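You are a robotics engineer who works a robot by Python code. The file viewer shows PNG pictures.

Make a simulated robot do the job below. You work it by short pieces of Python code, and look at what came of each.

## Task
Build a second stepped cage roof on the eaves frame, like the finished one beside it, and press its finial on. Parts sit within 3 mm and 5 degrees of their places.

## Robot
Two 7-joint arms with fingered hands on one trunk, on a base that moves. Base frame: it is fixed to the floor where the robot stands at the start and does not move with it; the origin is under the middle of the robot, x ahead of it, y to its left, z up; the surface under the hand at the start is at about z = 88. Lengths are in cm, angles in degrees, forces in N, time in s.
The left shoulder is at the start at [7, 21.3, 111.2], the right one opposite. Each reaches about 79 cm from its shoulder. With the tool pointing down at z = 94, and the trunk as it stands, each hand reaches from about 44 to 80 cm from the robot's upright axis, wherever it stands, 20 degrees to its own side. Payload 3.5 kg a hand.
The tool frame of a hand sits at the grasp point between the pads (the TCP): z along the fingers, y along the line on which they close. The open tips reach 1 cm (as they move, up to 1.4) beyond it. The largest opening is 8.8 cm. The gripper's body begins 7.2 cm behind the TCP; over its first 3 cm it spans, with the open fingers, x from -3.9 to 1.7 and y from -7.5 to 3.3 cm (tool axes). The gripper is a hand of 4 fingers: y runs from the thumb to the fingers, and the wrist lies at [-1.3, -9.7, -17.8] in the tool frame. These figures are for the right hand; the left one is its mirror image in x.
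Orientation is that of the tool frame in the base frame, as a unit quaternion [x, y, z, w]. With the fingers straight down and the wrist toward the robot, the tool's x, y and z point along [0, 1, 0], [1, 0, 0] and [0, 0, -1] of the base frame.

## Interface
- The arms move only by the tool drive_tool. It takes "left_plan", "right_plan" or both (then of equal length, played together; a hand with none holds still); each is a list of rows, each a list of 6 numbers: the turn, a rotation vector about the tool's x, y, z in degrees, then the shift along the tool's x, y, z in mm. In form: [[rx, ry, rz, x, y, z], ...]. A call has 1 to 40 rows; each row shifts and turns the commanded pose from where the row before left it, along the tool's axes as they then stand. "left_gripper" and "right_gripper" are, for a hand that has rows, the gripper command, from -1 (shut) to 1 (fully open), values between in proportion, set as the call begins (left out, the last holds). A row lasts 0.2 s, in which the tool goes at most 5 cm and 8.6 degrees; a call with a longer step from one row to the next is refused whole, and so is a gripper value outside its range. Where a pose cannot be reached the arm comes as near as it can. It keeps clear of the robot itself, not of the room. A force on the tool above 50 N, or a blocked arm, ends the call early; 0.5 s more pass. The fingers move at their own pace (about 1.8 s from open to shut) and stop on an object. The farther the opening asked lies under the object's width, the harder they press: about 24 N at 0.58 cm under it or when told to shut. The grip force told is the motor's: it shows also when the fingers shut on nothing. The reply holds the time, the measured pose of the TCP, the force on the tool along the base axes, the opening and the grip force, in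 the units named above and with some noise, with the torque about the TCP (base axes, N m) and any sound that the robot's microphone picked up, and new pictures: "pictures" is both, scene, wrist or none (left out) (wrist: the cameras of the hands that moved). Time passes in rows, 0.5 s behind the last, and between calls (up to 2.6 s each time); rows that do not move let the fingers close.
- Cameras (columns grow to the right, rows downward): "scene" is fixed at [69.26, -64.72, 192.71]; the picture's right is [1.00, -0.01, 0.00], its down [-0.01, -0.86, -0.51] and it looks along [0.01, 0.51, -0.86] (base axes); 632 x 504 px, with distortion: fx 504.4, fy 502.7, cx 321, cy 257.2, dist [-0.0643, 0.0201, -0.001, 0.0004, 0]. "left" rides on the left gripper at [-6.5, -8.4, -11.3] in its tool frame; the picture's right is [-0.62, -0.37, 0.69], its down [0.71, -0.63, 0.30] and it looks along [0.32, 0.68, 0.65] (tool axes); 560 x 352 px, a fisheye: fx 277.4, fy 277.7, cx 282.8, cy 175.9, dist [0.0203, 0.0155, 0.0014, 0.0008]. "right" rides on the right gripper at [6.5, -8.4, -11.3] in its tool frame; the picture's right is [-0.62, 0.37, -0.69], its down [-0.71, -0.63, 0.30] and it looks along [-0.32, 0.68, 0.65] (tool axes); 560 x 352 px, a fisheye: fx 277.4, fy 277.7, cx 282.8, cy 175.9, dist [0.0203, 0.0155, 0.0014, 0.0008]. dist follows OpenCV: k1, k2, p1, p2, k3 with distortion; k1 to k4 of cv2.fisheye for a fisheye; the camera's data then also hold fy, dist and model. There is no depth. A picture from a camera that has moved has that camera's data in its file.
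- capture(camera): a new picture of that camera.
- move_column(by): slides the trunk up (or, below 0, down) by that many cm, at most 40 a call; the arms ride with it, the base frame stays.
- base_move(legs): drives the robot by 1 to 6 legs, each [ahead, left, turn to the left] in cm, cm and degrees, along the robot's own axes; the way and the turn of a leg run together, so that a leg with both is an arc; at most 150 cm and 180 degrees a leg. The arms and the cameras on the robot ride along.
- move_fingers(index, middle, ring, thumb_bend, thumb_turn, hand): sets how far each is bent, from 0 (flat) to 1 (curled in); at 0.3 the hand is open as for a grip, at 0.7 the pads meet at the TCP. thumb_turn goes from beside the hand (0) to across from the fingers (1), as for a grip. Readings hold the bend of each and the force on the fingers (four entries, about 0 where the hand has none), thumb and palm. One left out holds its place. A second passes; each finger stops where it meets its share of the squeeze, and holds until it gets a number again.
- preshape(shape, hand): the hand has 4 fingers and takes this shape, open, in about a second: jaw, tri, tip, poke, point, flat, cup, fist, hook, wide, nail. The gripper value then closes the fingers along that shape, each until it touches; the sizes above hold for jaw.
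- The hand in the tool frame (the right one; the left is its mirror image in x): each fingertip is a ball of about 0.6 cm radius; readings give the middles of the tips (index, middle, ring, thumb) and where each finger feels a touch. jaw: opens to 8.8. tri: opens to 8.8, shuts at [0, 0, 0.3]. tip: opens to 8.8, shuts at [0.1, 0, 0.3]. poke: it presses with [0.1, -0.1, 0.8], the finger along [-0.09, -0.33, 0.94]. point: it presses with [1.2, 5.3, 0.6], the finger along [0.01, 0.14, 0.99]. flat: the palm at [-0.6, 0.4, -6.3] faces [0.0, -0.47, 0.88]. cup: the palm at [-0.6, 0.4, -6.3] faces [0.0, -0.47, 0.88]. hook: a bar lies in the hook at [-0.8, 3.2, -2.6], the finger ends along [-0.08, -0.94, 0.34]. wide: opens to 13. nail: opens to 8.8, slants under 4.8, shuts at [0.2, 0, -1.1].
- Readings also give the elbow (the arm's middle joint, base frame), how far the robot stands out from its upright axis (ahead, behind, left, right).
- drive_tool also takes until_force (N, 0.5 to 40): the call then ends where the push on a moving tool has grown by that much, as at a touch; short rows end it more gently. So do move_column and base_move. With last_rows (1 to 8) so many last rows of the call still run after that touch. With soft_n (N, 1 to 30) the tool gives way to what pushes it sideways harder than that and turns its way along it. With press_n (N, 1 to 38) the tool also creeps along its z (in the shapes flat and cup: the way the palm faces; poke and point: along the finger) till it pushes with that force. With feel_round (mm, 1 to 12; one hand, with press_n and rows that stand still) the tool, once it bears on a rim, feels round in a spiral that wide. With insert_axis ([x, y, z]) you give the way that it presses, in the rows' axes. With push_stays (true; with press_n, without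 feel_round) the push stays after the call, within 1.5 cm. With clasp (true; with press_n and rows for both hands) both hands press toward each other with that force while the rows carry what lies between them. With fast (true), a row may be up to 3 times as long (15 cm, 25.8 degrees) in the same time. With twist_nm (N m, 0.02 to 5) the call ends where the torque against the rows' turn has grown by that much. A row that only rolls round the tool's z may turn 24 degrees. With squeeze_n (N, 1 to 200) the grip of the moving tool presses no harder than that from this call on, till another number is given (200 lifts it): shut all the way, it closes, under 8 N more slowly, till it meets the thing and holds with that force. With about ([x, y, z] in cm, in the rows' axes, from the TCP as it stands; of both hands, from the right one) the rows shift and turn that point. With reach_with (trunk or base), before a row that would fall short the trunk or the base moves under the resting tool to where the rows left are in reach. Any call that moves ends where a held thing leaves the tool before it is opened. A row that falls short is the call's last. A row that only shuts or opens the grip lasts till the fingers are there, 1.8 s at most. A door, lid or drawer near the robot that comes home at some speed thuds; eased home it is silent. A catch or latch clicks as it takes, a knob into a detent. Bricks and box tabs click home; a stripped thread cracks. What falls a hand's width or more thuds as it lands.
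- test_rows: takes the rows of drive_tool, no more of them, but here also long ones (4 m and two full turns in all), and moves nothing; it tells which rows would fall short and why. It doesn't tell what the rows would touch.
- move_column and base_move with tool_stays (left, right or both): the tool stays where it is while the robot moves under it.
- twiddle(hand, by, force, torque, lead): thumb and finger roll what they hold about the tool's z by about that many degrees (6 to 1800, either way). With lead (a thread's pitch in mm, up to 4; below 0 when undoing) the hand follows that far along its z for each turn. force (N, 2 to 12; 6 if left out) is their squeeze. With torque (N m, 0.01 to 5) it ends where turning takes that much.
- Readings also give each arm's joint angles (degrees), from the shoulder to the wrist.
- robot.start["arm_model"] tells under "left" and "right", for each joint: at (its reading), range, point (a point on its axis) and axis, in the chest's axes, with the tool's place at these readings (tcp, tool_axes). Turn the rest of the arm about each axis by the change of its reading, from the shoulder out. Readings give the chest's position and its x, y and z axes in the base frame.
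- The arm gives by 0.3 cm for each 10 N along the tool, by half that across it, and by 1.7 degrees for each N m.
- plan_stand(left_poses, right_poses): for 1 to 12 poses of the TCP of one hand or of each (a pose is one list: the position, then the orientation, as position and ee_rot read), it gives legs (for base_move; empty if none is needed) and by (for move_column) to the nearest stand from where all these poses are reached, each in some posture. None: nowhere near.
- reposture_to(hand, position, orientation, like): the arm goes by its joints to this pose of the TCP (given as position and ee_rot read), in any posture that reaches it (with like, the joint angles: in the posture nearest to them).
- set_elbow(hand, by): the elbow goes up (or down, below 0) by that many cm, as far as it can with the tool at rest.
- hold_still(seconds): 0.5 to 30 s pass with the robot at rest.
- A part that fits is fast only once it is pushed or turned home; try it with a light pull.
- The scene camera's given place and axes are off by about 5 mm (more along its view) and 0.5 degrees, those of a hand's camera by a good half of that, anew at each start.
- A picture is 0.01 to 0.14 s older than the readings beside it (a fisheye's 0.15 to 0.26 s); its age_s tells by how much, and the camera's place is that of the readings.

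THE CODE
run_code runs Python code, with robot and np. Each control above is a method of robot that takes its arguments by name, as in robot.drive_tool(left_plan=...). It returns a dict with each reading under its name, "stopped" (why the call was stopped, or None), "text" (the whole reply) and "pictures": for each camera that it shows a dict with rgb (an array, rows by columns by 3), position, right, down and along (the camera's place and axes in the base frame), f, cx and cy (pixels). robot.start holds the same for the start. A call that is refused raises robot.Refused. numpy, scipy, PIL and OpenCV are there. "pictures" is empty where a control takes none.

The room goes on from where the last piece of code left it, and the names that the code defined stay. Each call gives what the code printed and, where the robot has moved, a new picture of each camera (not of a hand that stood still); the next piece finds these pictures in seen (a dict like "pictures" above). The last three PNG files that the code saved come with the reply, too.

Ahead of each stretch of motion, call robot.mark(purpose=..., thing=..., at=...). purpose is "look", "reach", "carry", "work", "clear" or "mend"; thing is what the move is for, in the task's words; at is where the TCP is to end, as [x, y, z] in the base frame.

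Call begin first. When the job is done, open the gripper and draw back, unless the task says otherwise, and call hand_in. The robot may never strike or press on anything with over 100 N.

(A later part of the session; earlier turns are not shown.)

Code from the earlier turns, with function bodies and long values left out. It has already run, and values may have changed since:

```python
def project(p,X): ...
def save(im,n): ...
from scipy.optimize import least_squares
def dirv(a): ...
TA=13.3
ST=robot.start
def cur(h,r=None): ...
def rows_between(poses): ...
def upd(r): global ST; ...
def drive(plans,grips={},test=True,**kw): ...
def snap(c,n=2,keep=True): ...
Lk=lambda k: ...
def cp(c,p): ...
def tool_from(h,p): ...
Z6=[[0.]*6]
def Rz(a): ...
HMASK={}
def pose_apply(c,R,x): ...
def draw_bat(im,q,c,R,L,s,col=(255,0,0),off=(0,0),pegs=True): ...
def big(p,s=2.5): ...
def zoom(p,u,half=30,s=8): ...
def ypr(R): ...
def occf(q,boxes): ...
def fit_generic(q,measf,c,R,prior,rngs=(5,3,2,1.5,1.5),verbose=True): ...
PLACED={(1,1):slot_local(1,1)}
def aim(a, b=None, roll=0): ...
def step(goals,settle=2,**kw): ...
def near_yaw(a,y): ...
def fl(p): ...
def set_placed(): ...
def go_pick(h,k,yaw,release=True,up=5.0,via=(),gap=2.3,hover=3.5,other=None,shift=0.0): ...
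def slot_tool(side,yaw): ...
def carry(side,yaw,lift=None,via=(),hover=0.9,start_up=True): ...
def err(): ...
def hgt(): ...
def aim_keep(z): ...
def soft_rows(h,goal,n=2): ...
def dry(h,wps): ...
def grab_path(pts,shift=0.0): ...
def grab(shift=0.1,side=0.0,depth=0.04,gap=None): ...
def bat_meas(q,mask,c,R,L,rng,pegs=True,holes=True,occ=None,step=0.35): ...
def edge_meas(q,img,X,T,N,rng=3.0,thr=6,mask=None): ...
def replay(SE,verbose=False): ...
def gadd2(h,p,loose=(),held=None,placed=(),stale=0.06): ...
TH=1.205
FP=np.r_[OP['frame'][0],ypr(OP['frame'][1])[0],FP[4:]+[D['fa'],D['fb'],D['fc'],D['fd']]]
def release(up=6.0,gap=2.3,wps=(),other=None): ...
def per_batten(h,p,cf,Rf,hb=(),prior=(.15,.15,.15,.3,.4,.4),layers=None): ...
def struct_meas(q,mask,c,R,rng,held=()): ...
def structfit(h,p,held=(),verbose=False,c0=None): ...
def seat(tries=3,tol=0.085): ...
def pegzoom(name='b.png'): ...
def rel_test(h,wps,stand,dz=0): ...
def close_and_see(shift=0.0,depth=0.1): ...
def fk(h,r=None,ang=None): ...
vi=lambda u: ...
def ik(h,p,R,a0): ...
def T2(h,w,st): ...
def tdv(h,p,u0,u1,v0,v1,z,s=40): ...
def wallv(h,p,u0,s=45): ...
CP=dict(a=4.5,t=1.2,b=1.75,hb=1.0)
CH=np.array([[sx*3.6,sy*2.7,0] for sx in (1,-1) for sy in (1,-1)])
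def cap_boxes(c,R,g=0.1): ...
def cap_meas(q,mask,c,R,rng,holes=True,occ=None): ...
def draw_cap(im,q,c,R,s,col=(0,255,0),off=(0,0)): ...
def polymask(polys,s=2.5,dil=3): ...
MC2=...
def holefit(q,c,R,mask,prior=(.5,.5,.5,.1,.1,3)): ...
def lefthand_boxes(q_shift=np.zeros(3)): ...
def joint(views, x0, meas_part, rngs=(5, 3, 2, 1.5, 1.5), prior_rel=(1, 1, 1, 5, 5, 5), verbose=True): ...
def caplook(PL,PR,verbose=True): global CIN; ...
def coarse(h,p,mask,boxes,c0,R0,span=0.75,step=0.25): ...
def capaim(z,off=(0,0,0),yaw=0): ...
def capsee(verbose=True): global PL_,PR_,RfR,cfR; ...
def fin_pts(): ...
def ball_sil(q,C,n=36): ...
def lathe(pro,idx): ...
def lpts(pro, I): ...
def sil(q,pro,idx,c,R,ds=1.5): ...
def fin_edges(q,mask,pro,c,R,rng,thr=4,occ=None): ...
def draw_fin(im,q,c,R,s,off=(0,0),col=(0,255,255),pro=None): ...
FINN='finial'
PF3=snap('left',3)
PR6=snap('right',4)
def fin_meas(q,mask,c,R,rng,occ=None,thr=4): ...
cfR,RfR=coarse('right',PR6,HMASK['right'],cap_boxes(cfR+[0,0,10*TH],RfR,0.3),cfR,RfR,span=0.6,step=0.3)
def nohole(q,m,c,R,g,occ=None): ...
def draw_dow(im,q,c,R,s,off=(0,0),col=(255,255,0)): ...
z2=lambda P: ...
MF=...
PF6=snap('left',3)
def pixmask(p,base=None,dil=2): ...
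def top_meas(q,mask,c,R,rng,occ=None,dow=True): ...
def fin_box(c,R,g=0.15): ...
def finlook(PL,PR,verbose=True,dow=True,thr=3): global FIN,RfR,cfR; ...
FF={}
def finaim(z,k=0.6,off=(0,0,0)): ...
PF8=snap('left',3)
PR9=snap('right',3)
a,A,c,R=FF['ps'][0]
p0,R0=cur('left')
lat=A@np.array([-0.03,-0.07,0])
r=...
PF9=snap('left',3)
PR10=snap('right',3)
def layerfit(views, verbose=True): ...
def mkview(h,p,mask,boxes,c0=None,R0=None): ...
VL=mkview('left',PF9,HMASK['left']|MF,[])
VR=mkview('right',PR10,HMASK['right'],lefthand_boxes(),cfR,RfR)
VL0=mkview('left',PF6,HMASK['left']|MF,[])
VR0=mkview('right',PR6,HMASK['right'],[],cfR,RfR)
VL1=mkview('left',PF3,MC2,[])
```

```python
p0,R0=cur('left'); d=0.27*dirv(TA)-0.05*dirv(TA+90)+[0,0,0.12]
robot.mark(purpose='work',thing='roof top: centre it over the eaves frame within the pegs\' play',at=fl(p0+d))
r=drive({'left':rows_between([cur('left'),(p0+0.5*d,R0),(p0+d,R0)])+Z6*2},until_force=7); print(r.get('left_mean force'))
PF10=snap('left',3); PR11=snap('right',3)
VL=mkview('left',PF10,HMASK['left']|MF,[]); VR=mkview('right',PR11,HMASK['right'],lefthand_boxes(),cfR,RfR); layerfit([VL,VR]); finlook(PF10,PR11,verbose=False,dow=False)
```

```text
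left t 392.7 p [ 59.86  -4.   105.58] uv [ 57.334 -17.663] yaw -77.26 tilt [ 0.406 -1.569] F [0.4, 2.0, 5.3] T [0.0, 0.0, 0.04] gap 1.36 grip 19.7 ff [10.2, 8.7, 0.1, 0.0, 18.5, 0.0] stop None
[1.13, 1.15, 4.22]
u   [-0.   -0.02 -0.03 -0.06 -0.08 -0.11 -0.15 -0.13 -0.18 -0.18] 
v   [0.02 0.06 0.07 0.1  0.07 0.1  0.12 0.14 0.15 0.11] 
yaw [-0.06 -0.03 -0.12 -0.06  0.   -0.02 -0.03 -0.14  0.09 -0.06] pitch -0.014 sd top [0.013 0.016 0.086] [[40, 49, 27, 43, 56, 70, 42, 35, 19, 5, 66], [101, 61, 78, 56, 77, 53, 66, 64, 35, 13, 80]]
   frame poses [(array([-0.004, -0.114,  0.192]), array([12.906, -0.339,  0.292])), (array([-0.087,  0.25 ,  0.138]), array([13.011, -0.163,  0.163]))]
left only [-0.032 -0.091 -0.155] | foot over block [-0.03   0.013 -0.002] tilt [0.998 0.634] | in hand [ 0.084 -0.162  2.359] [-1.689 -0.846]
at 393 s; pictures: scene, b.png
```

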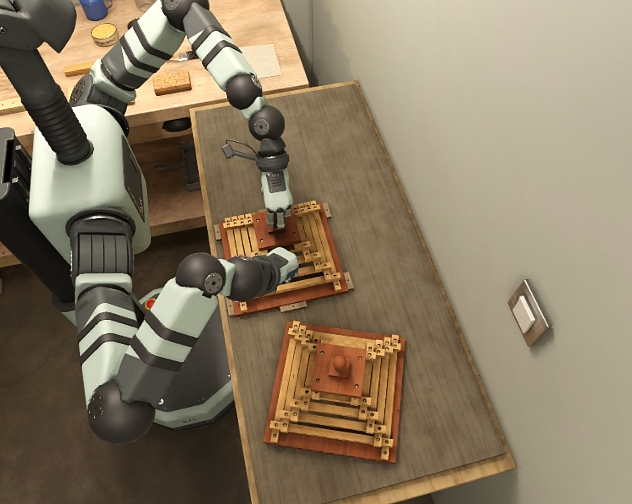

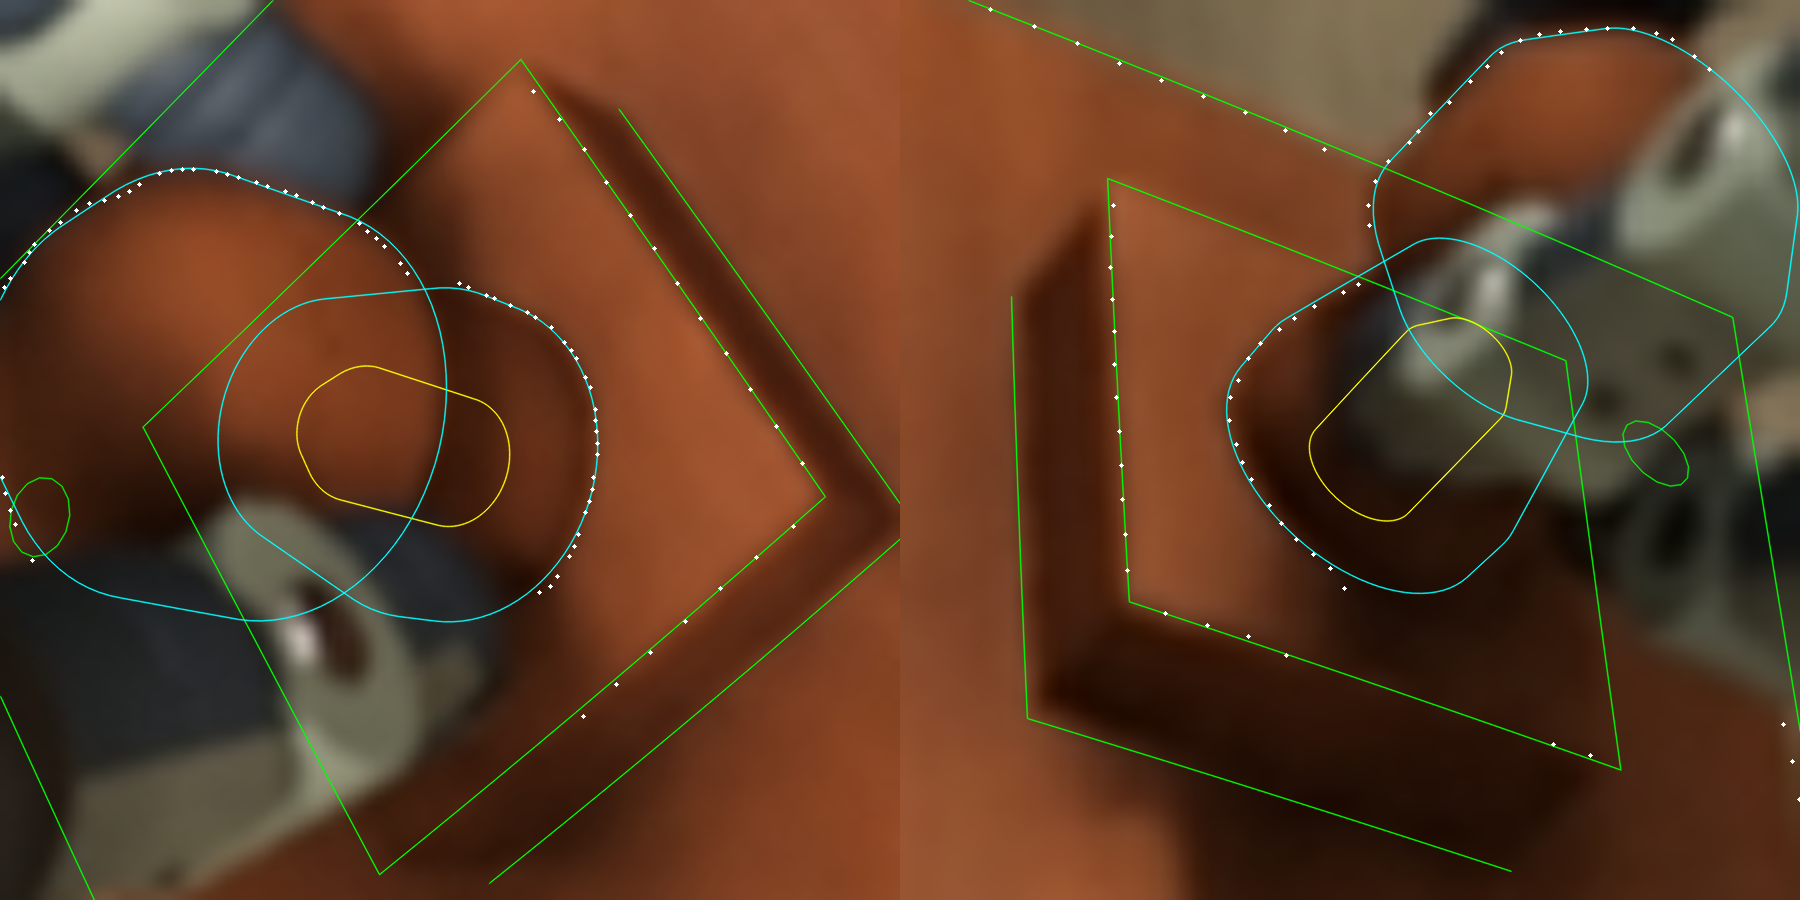

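```python
p0,R0=cur('left'); d=0.27*dirv(TA)-0.06*dirv(TA+90)+[0,0,0.1]
r=drive({'left':rows_between([cur('left'),(p0+0.5*d,R0),(p0+d,R0)])+Z6*2},until_force=7); print(r.get('left_mean force'))
PF11=snap('left',3); PR12=snap('right',3)
VL=mkview('left',PF11,HMASK['left']|MF,[]); VR=mkview('right',PR12,HMASK['right'],lefthand_boxes(),cfR,RfR); layerfit([VL,VR]); finlook(PF11,PR12,verbose=False,dow=False)
```

```text
left t 394.0 p [ 60.06  -4.14 105.52] uv [ 57.497 -17.846] yaw -77.38 tilt [ 0.531 -1.67 ] F [-0.8, -3.0, 1.8] T [0.01, -0.01, -0.03] gap 1.14 grip 18.8 ff [0.0, 3.0, 0.1, 0.0, 0.0, 0.1] stop None
[-1.55, 0.19, 2.71]
u   [0.06 0.1  0.14 0.12 0.14 0.18 0.23 0.33 0.28 0.23] 
v   [0.07 0.1  0.12 0.13 0.16 0.19 0.23 0.22 0.21 0.19] 
yaw [-0.1  -0.08 -0.01 -0.02  0.03 -0.01  0.14  0.26  0.27  0.28] pitch -0.0008 sd top [0.024 0.024 0.161] [[38, 49, 26, 48, 56, 70, 43, 35, 13, 0, 31], [100, 59, 74, 54, 76, 52, 68, 61, 10, 0, 42]]
   frame poses [(array([ 0.049, -0.083,  0.079]), array([13.125,  0.105, -0.011])), (array([0.088, 0.116, 0.031]), array([13.15 , -0.164,  0.104]))]
left only [-0.653 -0.394 -0.024] | foot over block [-0.751 -0.36  -0.231] tilt [ 7.751 -5.972] | in hand [ 0.002 -0.101  2.576] [7.499 5.003]
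at 394 s; pictures: scene, left, b.png
```

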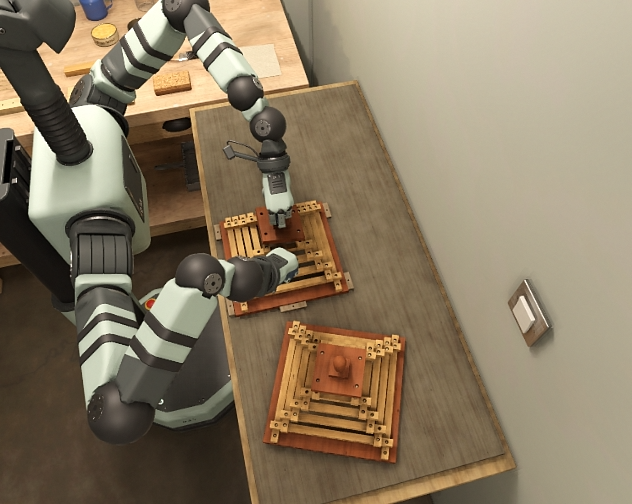

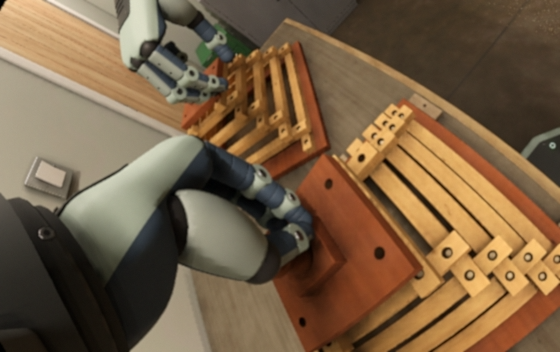

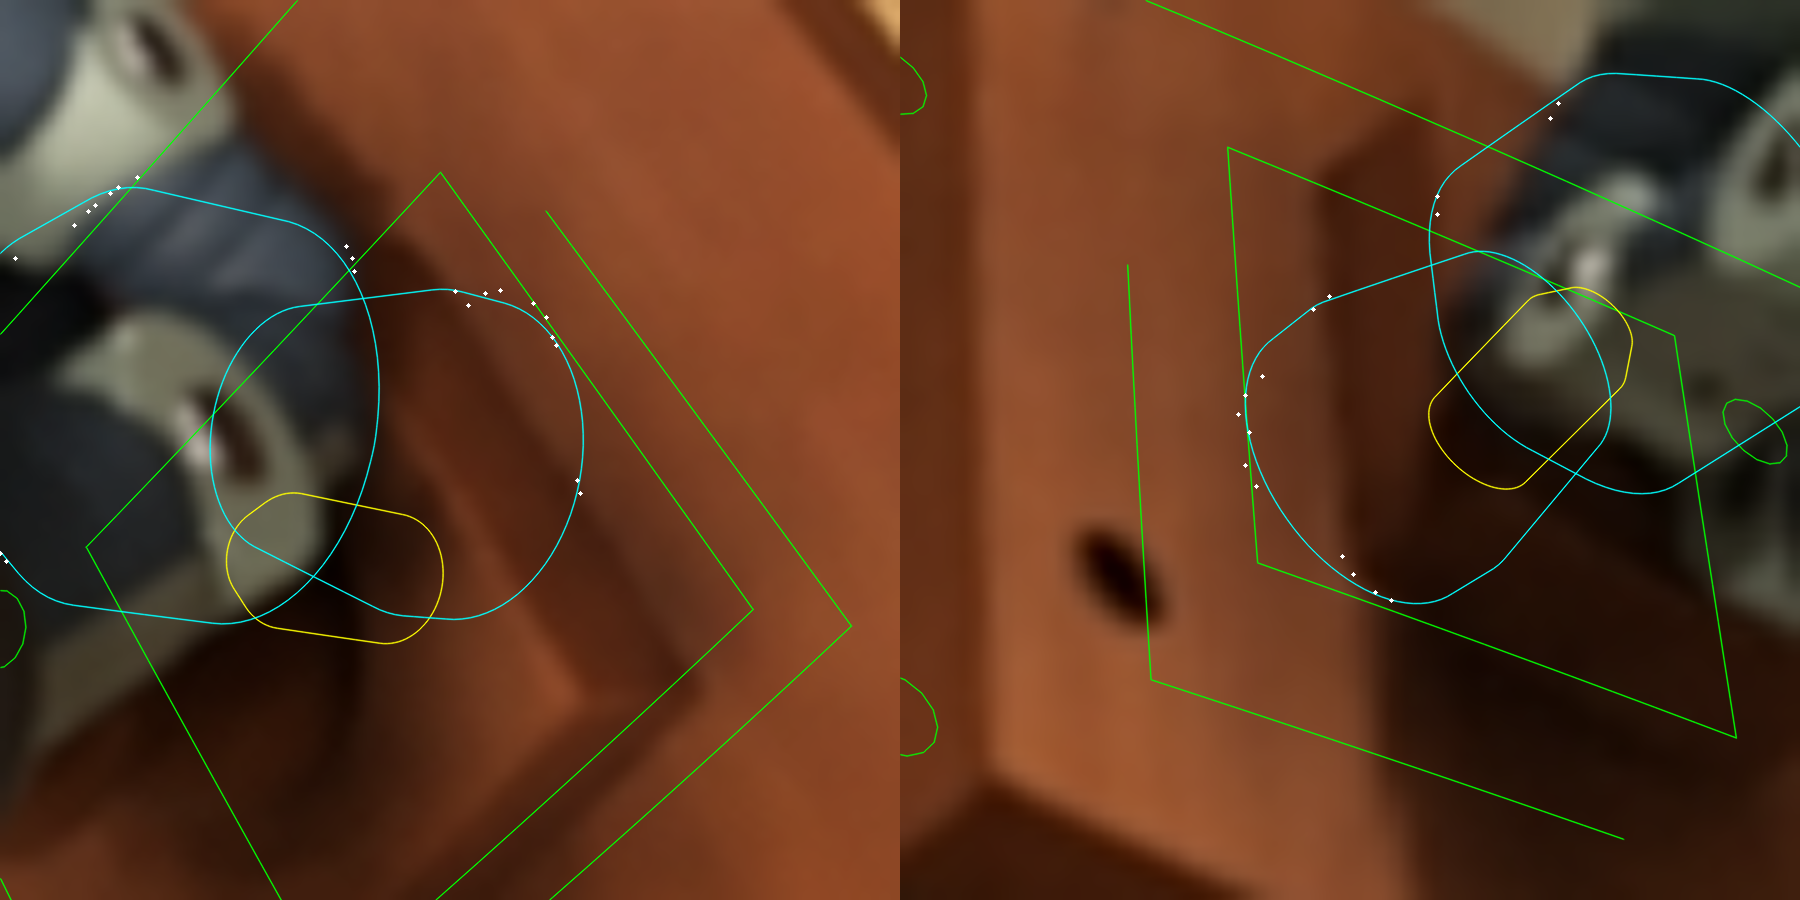

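```python
print(r['text'][:1200])
PF12=snap('left',3); PR13=snap('right',3); PS13=snap('scene',3)
save(big(PF12),'a.png'); save(zoom(PR13,(215,75),80,7)[0],'b.png'); save(zoom(PS13,(280,235),50,10)[0],'c.png')
print(np.abs(PF12['f32']-PF11['f32']).mean(),np.abs(PR13['f32']-PR12['f32']).mean())
```

```text
clock: 394.0
left_position: [60.06, -4.14, 105.52]
left_ee_rot: [0.994, 0.11, -0.015, -0.003]
left_wrist_force: [-0.8, -3.0, 1.8]
left_mean force: [-1.55, 0.19, 2.71]
left_ft_torque: [0.01, -0.01, -0.03]
left_finger_gap: 1.14
left_grasp_force: 18.8
left_shape: tri
left_bend: [0.72, 0.71, 1.0, 0.65, 1.0]
left_finger forces: [0.0, 3.0, 0.1, 0.0, 0.0, 0.1]
left_fingertips: [[-0.64, 0.24, 0.05], [0.69, 0.61, 0.13], [2.13, -0.31, -5.51], [-0.4, -0.4, -0.19]]
left_touch: [-, [0.94, 0.21, 0.47], -, -]
left_joint angles: [128.9, 7.9, 64.1, 99.1, 21.4, -28.6, -66.3]
left_elbow: [43.34, 27.49, 133.76]
right_position: [61.38, -20.48, 108.22]
right_ee_rot: [0.274, 0.962, 0.005, -0.001]
right_wrist_force: [-0.4, -0.5, -0.1]
right_mean force: [-0.06, -0.15, -0.1]
right_ft_torque: [0.01, 0.03, 0.01]
right_finger_gap: 2.13
right_grasp_force: 0.1
right_shape: tri
right_bend: [0.59, 0.6, 0.95, 0.6, 1.0]
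right_finger forces: [0.1, 0.1, 0.0, 0.0, 0.0, 0.1]
right_fingertips: [[0.62, 1.68, 0.37], [-0.77, 1.68, 0.36], [-2.1, -0.62, -4.63], [0.04, -1.92, 0.32]]
right_joint angles: [156.7, 82.6, 58.1, 128.5, 72.7, -24.8, -78.5]
right_elbow: [40.37, -48.24, 121.58]
left joints allow a turn about the tool's 
3.3238842 2.9138377
at 394 s; pictures: a.png, b.png, c.png
```

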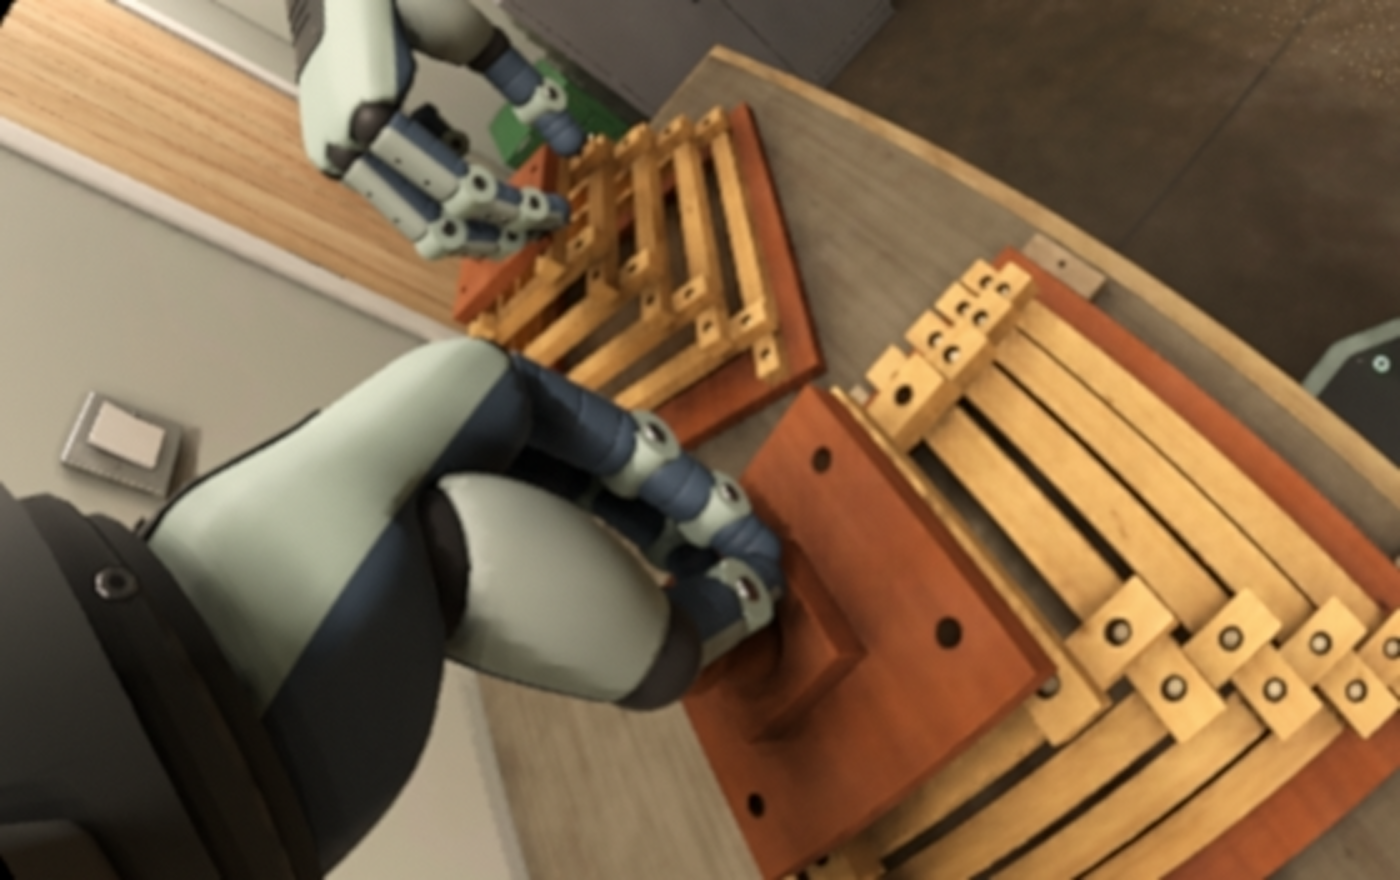

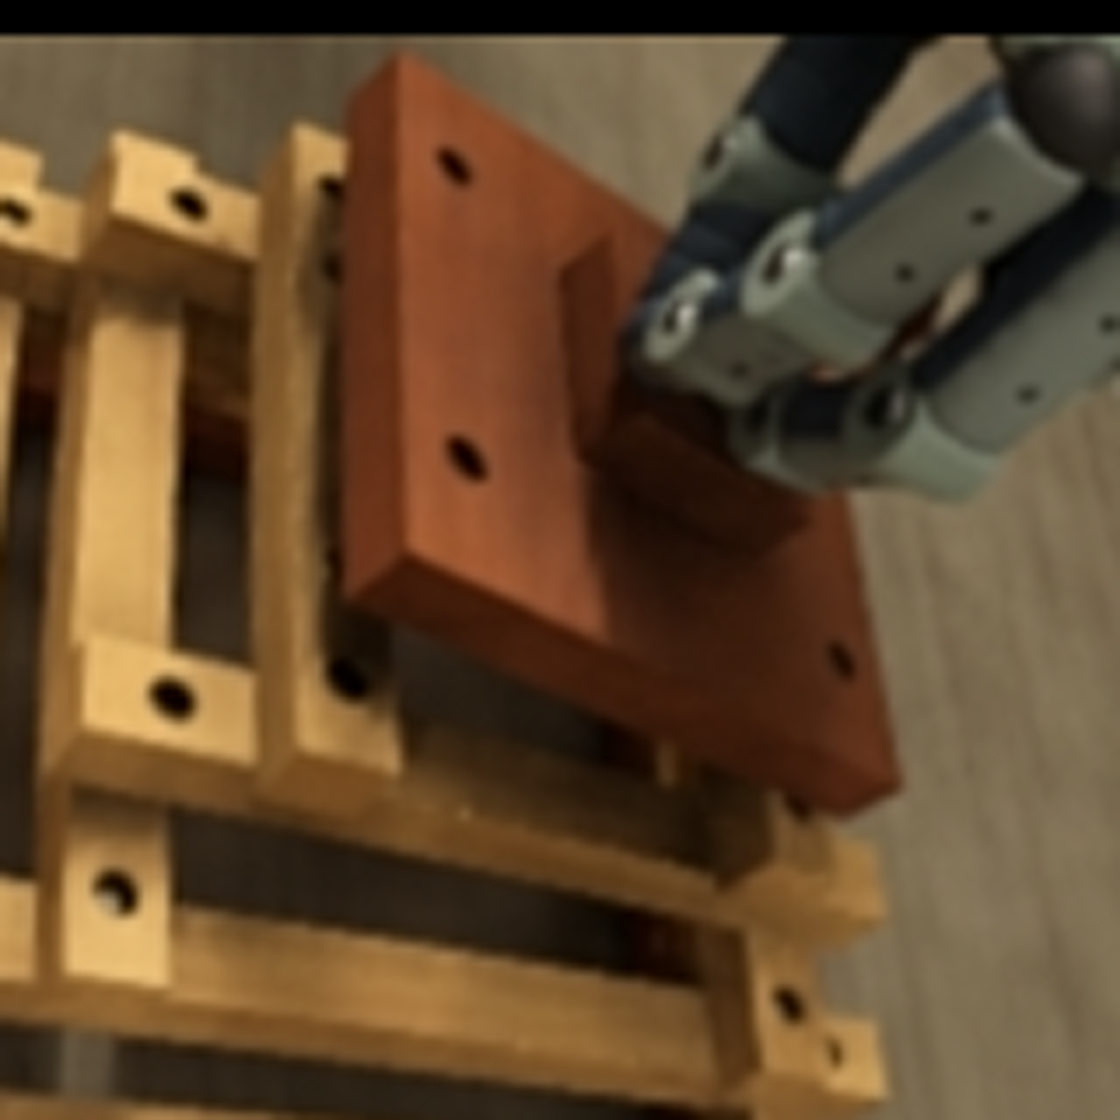

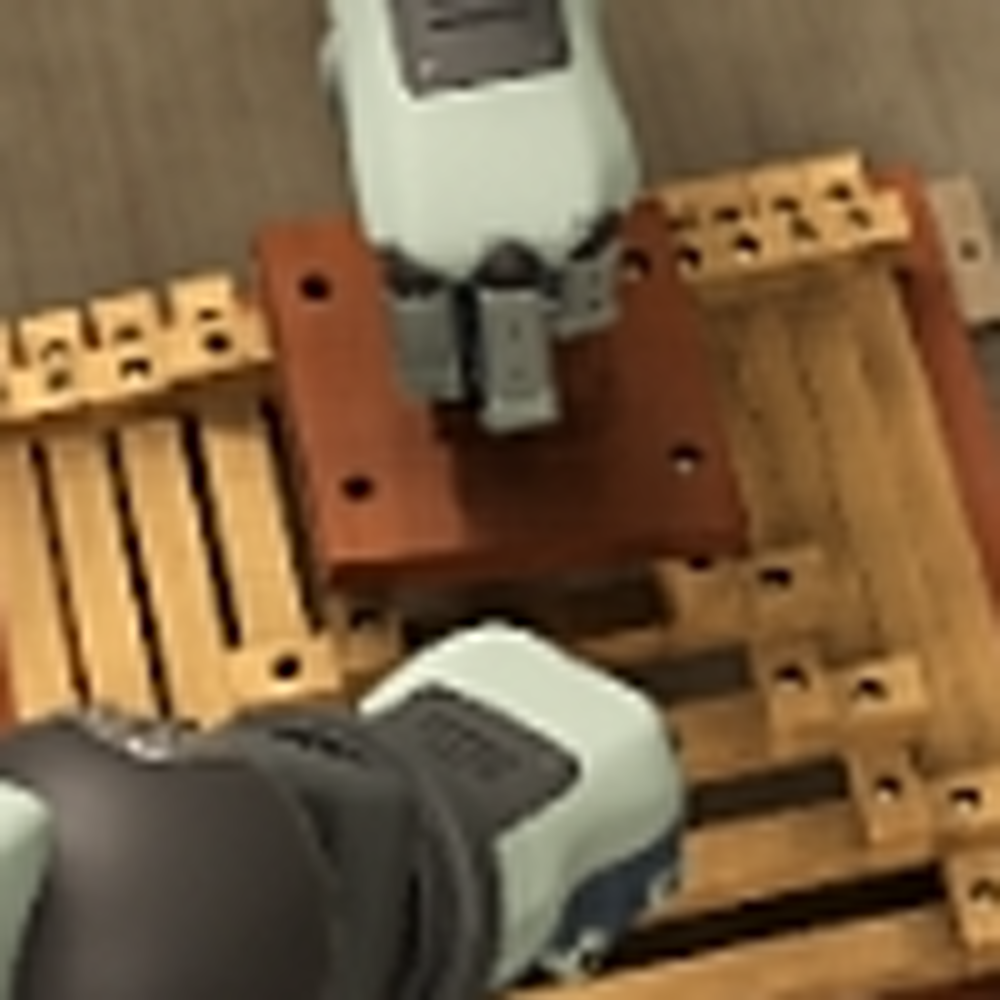

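```python
def lowfit(h,p,mask,boxes,c0,R0,kmax=6):
    q=cp(h,p)
    def mf(c,R,g):
        m=struct_meas(q,mask,c,R,g,boxes); kp=(m[0][:,2]<kmax*TH+0.1); return [a[kp] for a in m]
    best=None
    for dx in np.arange(-.6,.61,.3):
        for dy in np.arange(-.6,.61,.3):
            c=c0+R0@[dx,dy,0]; m=mf(c,R0,2); r=((project(q,m[0]@R0.T+c)-m[1])*m[2]).sum(1); sc=np.exp(-(r/1.2)**2).sum()
            if best is None or sc>best[0]: best=(sc,c)
    return fit_generic(q,mf,best[1],R0,(.3,.3,.3,.3,.3,.5),rngs=(3,2,1.5,1.5),verbose=False)
bx=[(FP[:3]+[0.5,0,12.3],Rz(13),np.array([5.3,5.3,1.6]))]
FL=lowfit('left',PF12,HMASK['left'],bx,FP[:3],Rz(FP[3])); FR=lowfit('right',PR13,HMASK['right'],bx+lefthand_boxes(),cfR,RfR)
print(FL[0]-FP[:3],ypr(FL[1]),FR[0]-FP[:3],ypr(FR[1]))
QS=[cp('left',PF12),cp('right',PR13)]; FS=[FL,FR]
def pnp(obs,c0,R0,pri=(3,3,3,30,30,30)):
    def rs(x):
        c,R=pose_apply(c0,R0,x); return np.concatenate([(project(QS[i],FS[i][0]+FS[i][1]@(c+R@np.array(X,float)))[0]-u)/0.4 for i,X,u in obs])
    so=least_squares(lambda x:np.r_[rs(x),x/np.array(pri)],np.zeros(6)); print('  res',(rs(so.x)*0.4).round(1)); return pose_apply(c0,R0,so.x)
uL=lambda x,y:(np.array([x,y])+0.5)/2.5-0.5; uR=lambda x,y:(np.array([x,y])+0.5)/7-0.5+[135,-5]
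obs=[(0,(-3.6,-2.7,0),uL(821,460)),(0,(-3.6,2.7,0),uL(948,632)),(0,(3.6,2.7,0),uL(756,804)),(1,(-3.6,2.7,0),uR(454,166)),(1,(-3.6,-2.7,0),uR(466,458)),(1,(3.6,-2.7,0),uR(841,659))]
K1=pnp(obs,np.array([0,0,12.05]),np.eye(3)); print('cap',K1[0],ypr(K1[1]))
for hl in CH: print('  hole',hl[:2],'bottom minus nominal peg foot',(K1[0]+K1[1]@(hl-[0,0,1.2])-hl-[0,0,9*TH]).round(2))
def drawall(parts,name=('a.png','b.png'),P=(PF12,PR13)):
    for i,p in enumerate(P):
        q=QS[i]; a,A=FS[i]; s=5 if i==0 else 8; im,off=zoom(p,(365,245),110,5) if i==0 else zoom(p,(205,75),70,8)
        for key,(c,R) in parts.items():
            if key=='cap': draw_cap(im,q,a+A@c,A@R,s,(0,255,255),off); draw_fin(im,q,a+A@(c+R[:,2]*1.2),A@R,s,off,(255,255,0))
            else: draw_bat(im,q,a+A@c,A@R,Lk(key[0]),s,(0,255,0) if key[0]%2 else (255,0,255),off,pegs=key[0]==9)
        save(im,name[i])
drawall({'cap':K1,(9,-1):PLACED[(9,-1)],(8,-1):PLACED[(8,-1)],(8,1):PLACED[(8,1)],(7,-1):PLACED[(7,-1)]})
t,Rt=tool_from('left',PF12); tl=FL[1].T@(t-FL[0]); Rl_=FL[1].T@Rt; print('tcp in roof',tl,'tips',[(tl+Rl_@f).round(2) for f in ST['left_fingertips']]); print('finial axis pts',[(K1[0]+K1[1][:,2]*(1.2+z)).round(2) for z in (0,1.4,2.3,3.6)])
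```

```text
[ 0.07   0.034 -0.107] [13.105  0.996 -0.408] [0.107 0.13  0.105] [13.191  0.466 -0.474]
  res [-0.   0.2 -0.5  0.1  0.3 -0.1 -0.5 -0.3 -0.5 -0.1  0.5  0. ]
cap [ 0.531  0.133 12.941] [-0.453  9.877 -0.099]
  hole [3.6 2.7] bottom minus nominal peg foot [0.29 0.1  0.29]
  hole [ 3.6 -2.7] bottom minus nominal peg foot [0.25 0.1  0.3 ]
  hole [-3.6  2.7] bottom minus nominal peg foot [0.4  0.16 1.53]
  hole [-3.6 -2.7] bottom minus nominal peg foot [0.36 0.16 1.54]
tcp in roof [-0.541 -0.566 15.557] tips [array([-1.18, -0.8 , 15.51]), array([ 0.14, -1.18, 15.41]), array([ 1.65, -0.34, 21.05]), array([-0.94, -0.17, 15.76])]
finial axis pts [array([ 0.74,  0.13, 14.12]), array([ 0.98,  0.13, 15.5 ]), array([ 1.13,  0.13, 16.39]), array([ 1.35,  0.13, 17.67])]
at 394 s; pictures: a.png, b.png
```

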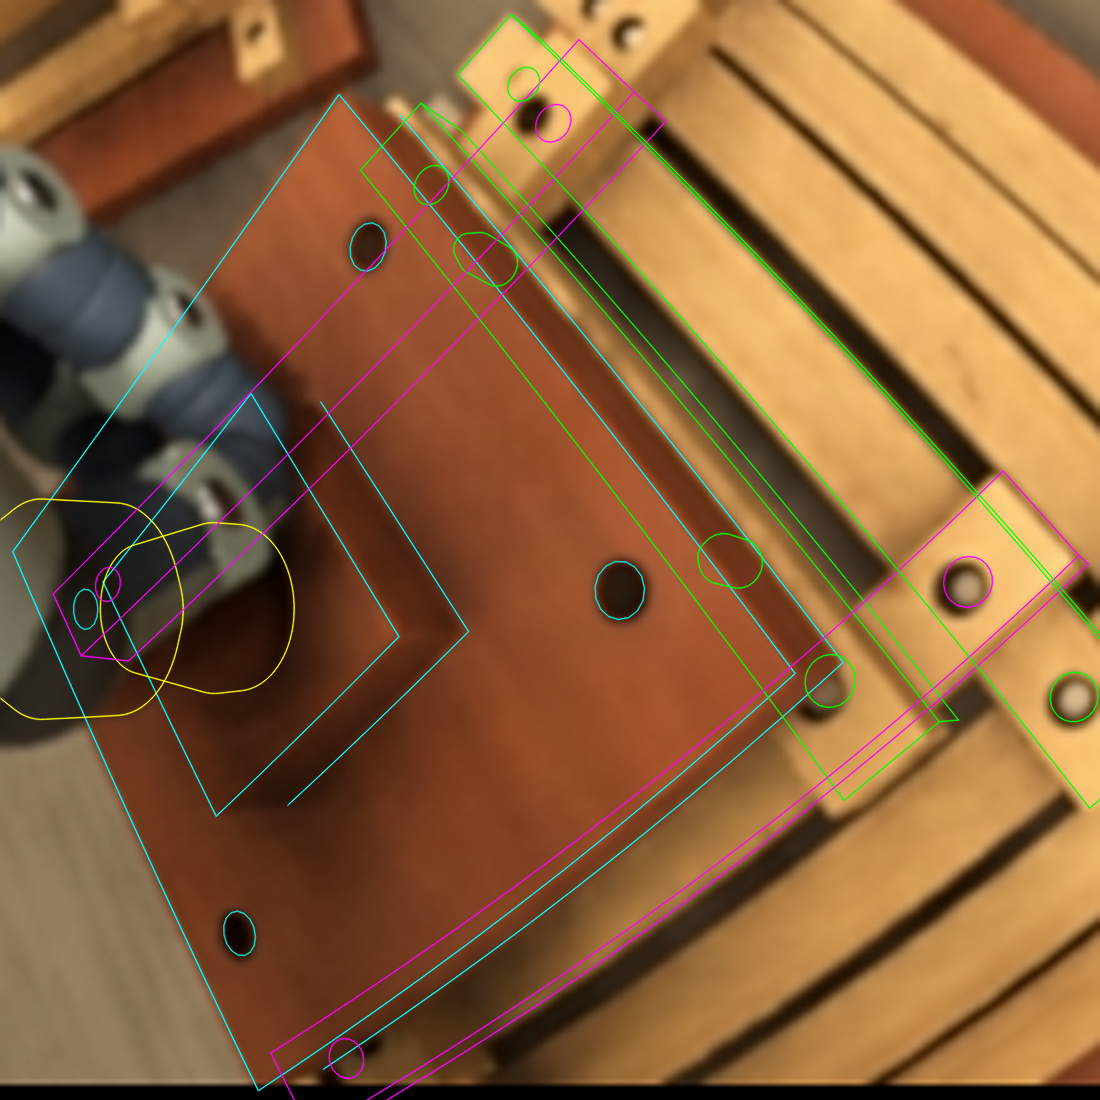

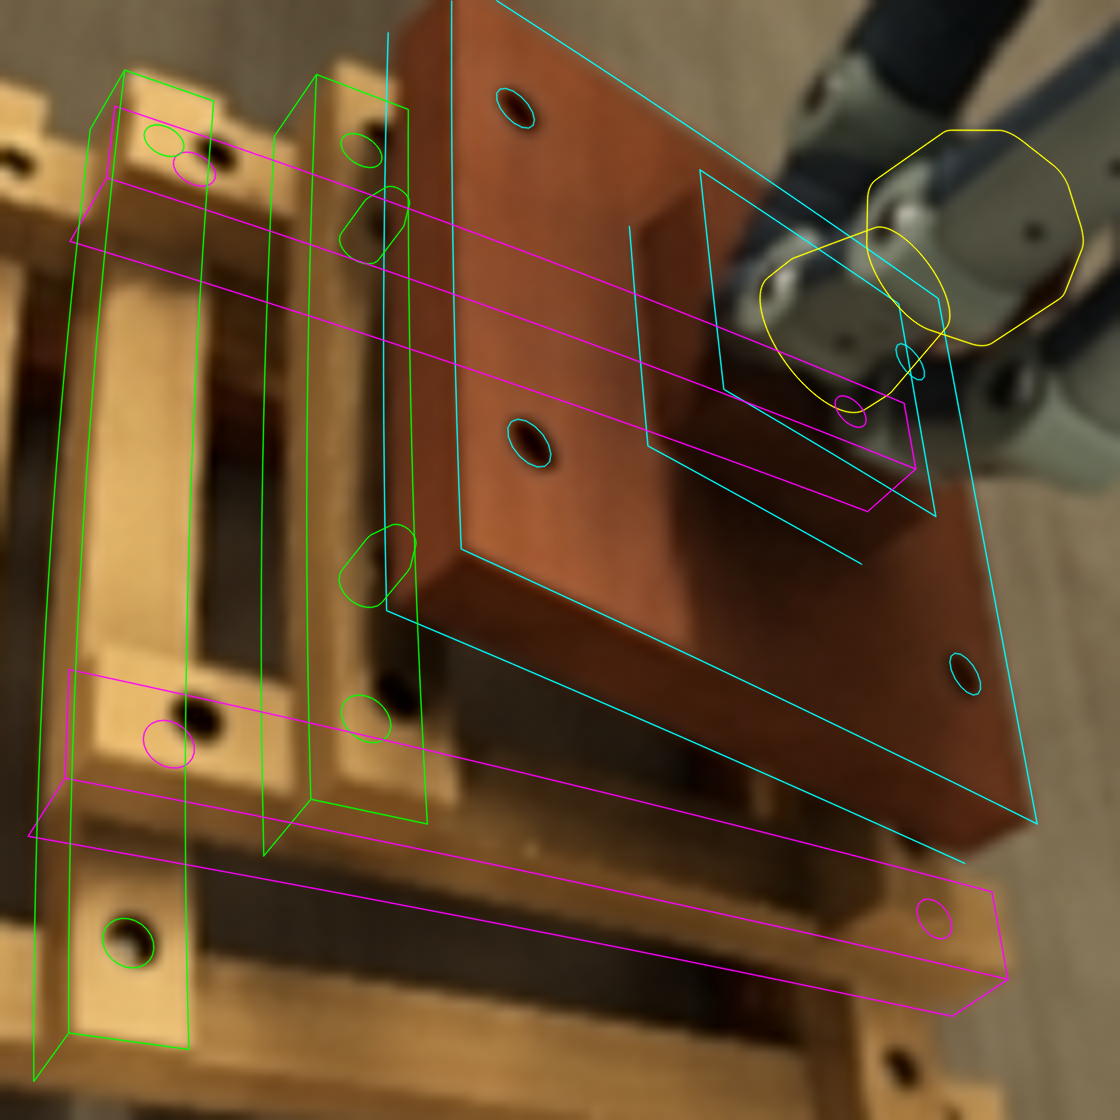

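```python
p0,R0=cur('left'); d=-2.4*dirv(TA)-0.3*dirv(TA+90)
robot.mark(purpose='mend',thing='cap plate with finial: let it settle back on its pegs',at=fl(p0+d))
fr=np.cumsum([.4,.7,1,1,1,1,1,1.3,1.5,1.2]); fr/=fr[-1]
r=drive({'left':rows_between([cur('left')]+[(p0+f*d,R0) for f in fr])+Z6},until_force=6); print(ST['left_fingertips'],[l for l in r['text'].split('\n') if 'heard' in l])
PF13=snap('left',3); PR14=snap('right',3)
save(big(PF13),'a.png'); save(zoom(PR14,(205,75),70,8)[0],'b.png')
```

```text
left t 396.2 p [ 59.16  -4.56 105.61] uv [ 56.524 -18.047] yaw -77.15 tilt [ 0.635 -1.542] F [0.2, -0.5, -1.1] T [0.0, -0.01, -0.02] gap 0.04 grip 12.8 ff [0.0, 0.0, 0.0, 0.1, 0.0, 0.1] stop stopped in row 7 (left hand): the held thing left the tool; the commanded pose is now the measured one
[[-0.62, 0.19, 0.36], [0.75, 0.09, 0.08], [2.13, -0.31, -5.51], [0.02, -0.43, -0.04]] []
at 396 s; pictures: scene, left, a.png, b.png
```

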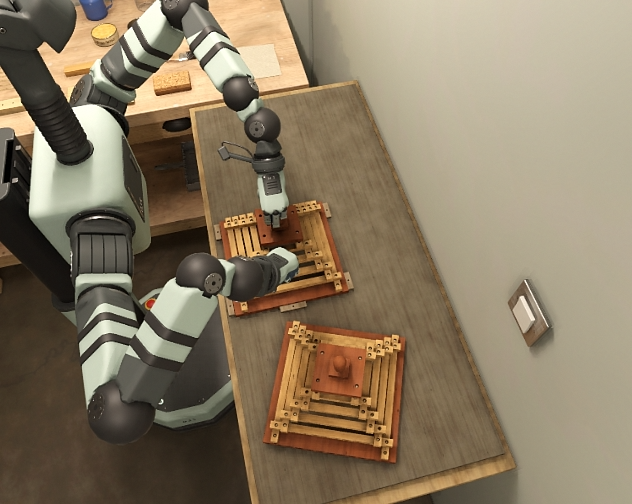

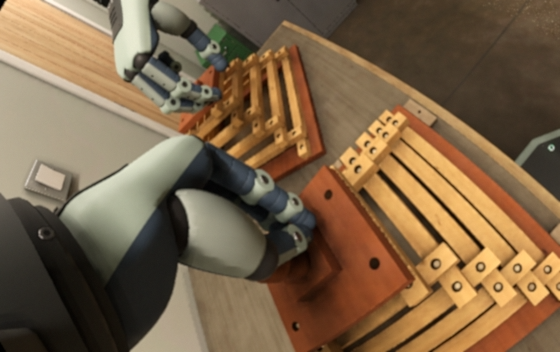

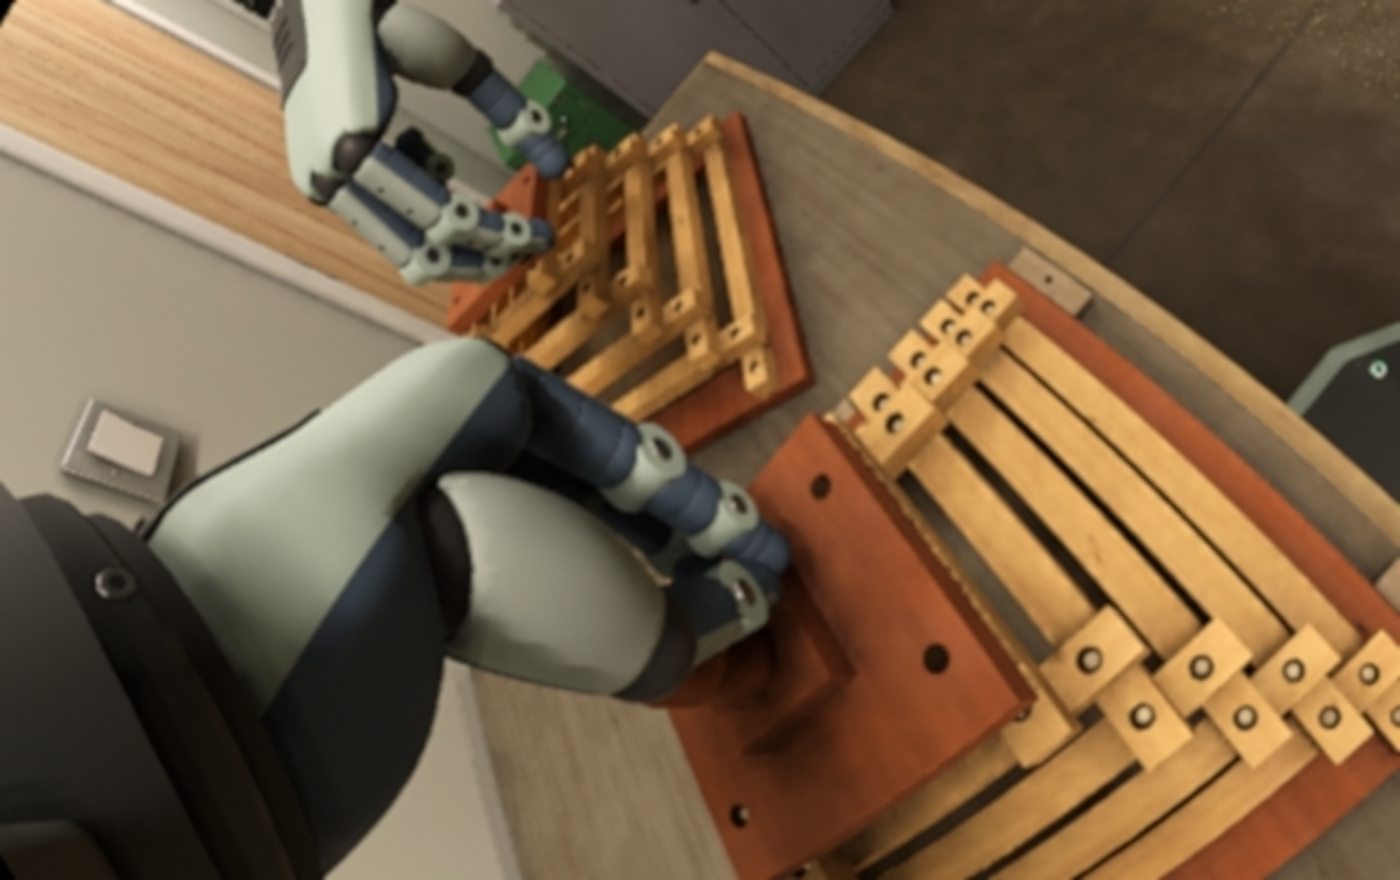

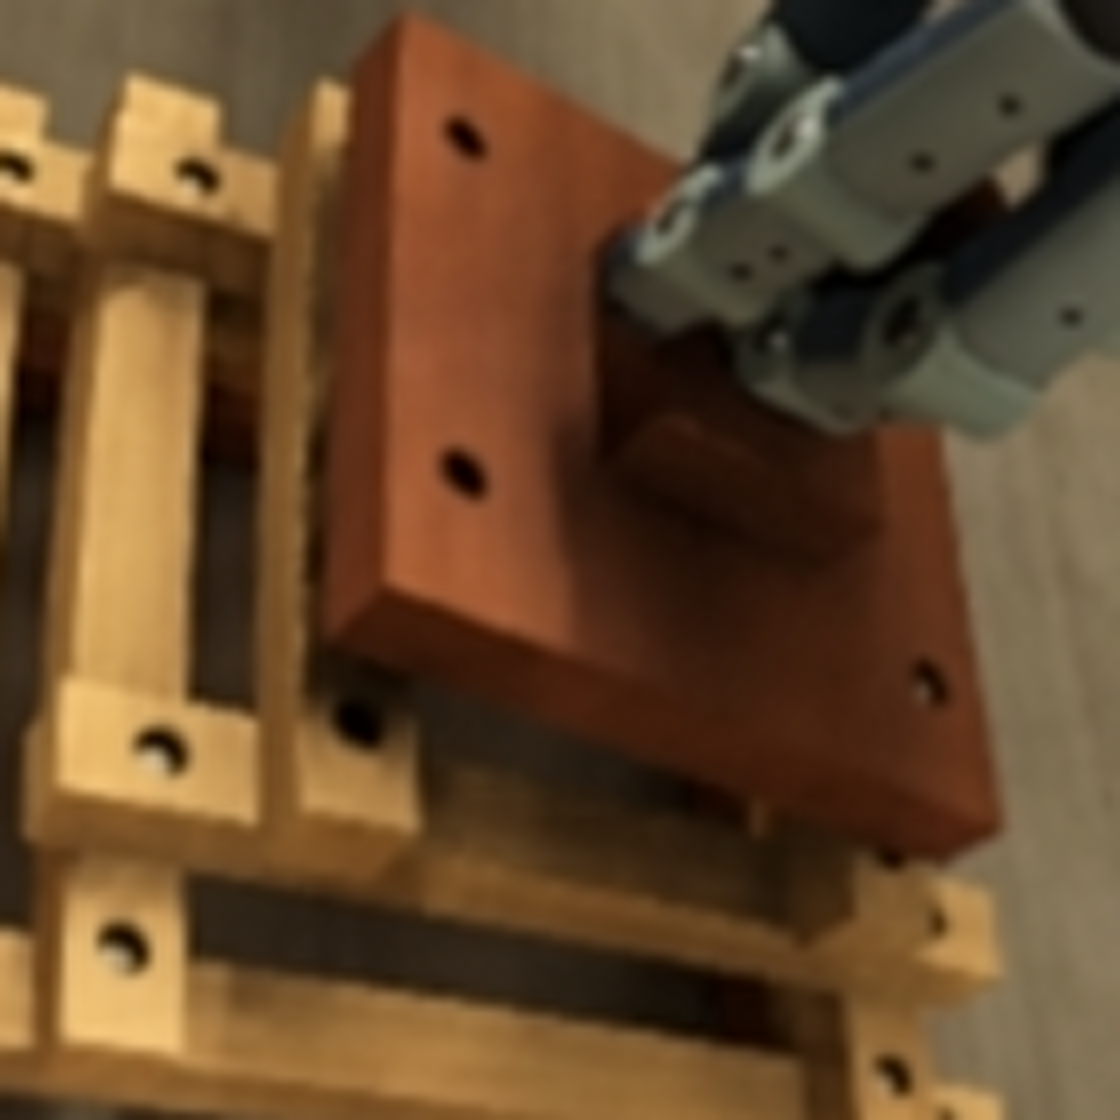

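```python
def refit(PL,PR,obs=None,K0=None,mask=None,kmax=8):
    global FL,FR,QS,FS
    FL=lowfit('left',PL,HMASK['left'],bx,FP[:3],Rz(FP[3]),kmax); FR=lowfit('right',PR,HMASK['right'],bx+lefthand_boxes(),cfR,RfR,kmax)
    QS=[cp('left',PL),cp('right',PR)]; FS=[FL,FR]
    K=pnp(obs,np.array([0,0,12.05]),np.eye(3)); print('cap',K[0],ypr(K[1]))
    for hl in CH: print('  hole',hl[:2],'bottom minus nominal peg foot',(K[0]+K[1]@(hl-[0,0,1.2])-hl-[0,0,9*TH]).round(2))
    t,Rt=tool_from('left',PL); tl=FL[1].T@(t-FL[0]); Rl_=FL[1].T@Rt; print('tcp in roof',tl,'tips',[(tl+Rl_@f).round(2) for f in ST['left_fingertips']]); print('finial axis pts',[(K[0]+K[1][:,2]*(1.2+z)).round(2) for z in (0,1.4,2.3,3.6)])
    return K
uR=lambda x,y:(np.array([x,y])+0.5)/8-0.5+[135,5]
obs=[(0,(-3.6,-2.7,0),uL(821,486)),(0,(-3.6,2.7,0),uL(936,658)),(0,(3.6,2.7,0),uL(740,815)),(1,(-3.6,2.7,0),uR(466,138)),(1,(-3.6,-2.7,0),uR(464,474)),(1,(3.6,-2.7,0),uR(929,683))]
K2=refit(PF13,PR14,obs)
drawall({'cap':K2,**{k:PLACED[k] for k in ((9,-1),(9,1),(8,-1),(8,1),(7,-1))}},P=(PF13,PR14))
```

```text
res [-0.   0.3 -0.2 -0.   0.2 -0.2 -0.2 -0.4 -0.3 -0.   0.6  0.3]
cap [ 0.206  0.106 12.548] [-1.2    6.215  0.678]
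  hole [3.6 2.7] bottom minus nominal peg foot [0.11 0.05 0.15]
  hole [ 3.6 -2.7] bottom minus nominal peg foot [-0.01  0.05  0.09]
  hole [-3.6  2.7] bottom minus nominal peg foot [0.16 0.2  0.93]
  hole [-3.6 -2.7] bottom minus nominal peg foot [0.04 0.2  0.87]
tcp in roof [-1.567 -0.6   15.6  ] tips [array([-2.19, -0.78, 15.24]), array([-0.82, -0.69, 15.51]), array([ 0.62, -0.39, 21.09]), array([-1.55, -0.17, 15.65])]
finial axis pts [array([ 0.34,  0.09, 13.74]), array([ 0.49,  0.07, 15.13]), array([ 0.58,  0.06, 16.03]), array([ 0.72,  0.04, 17.32])]
at 396 s; pictures: a.png, b.png
```

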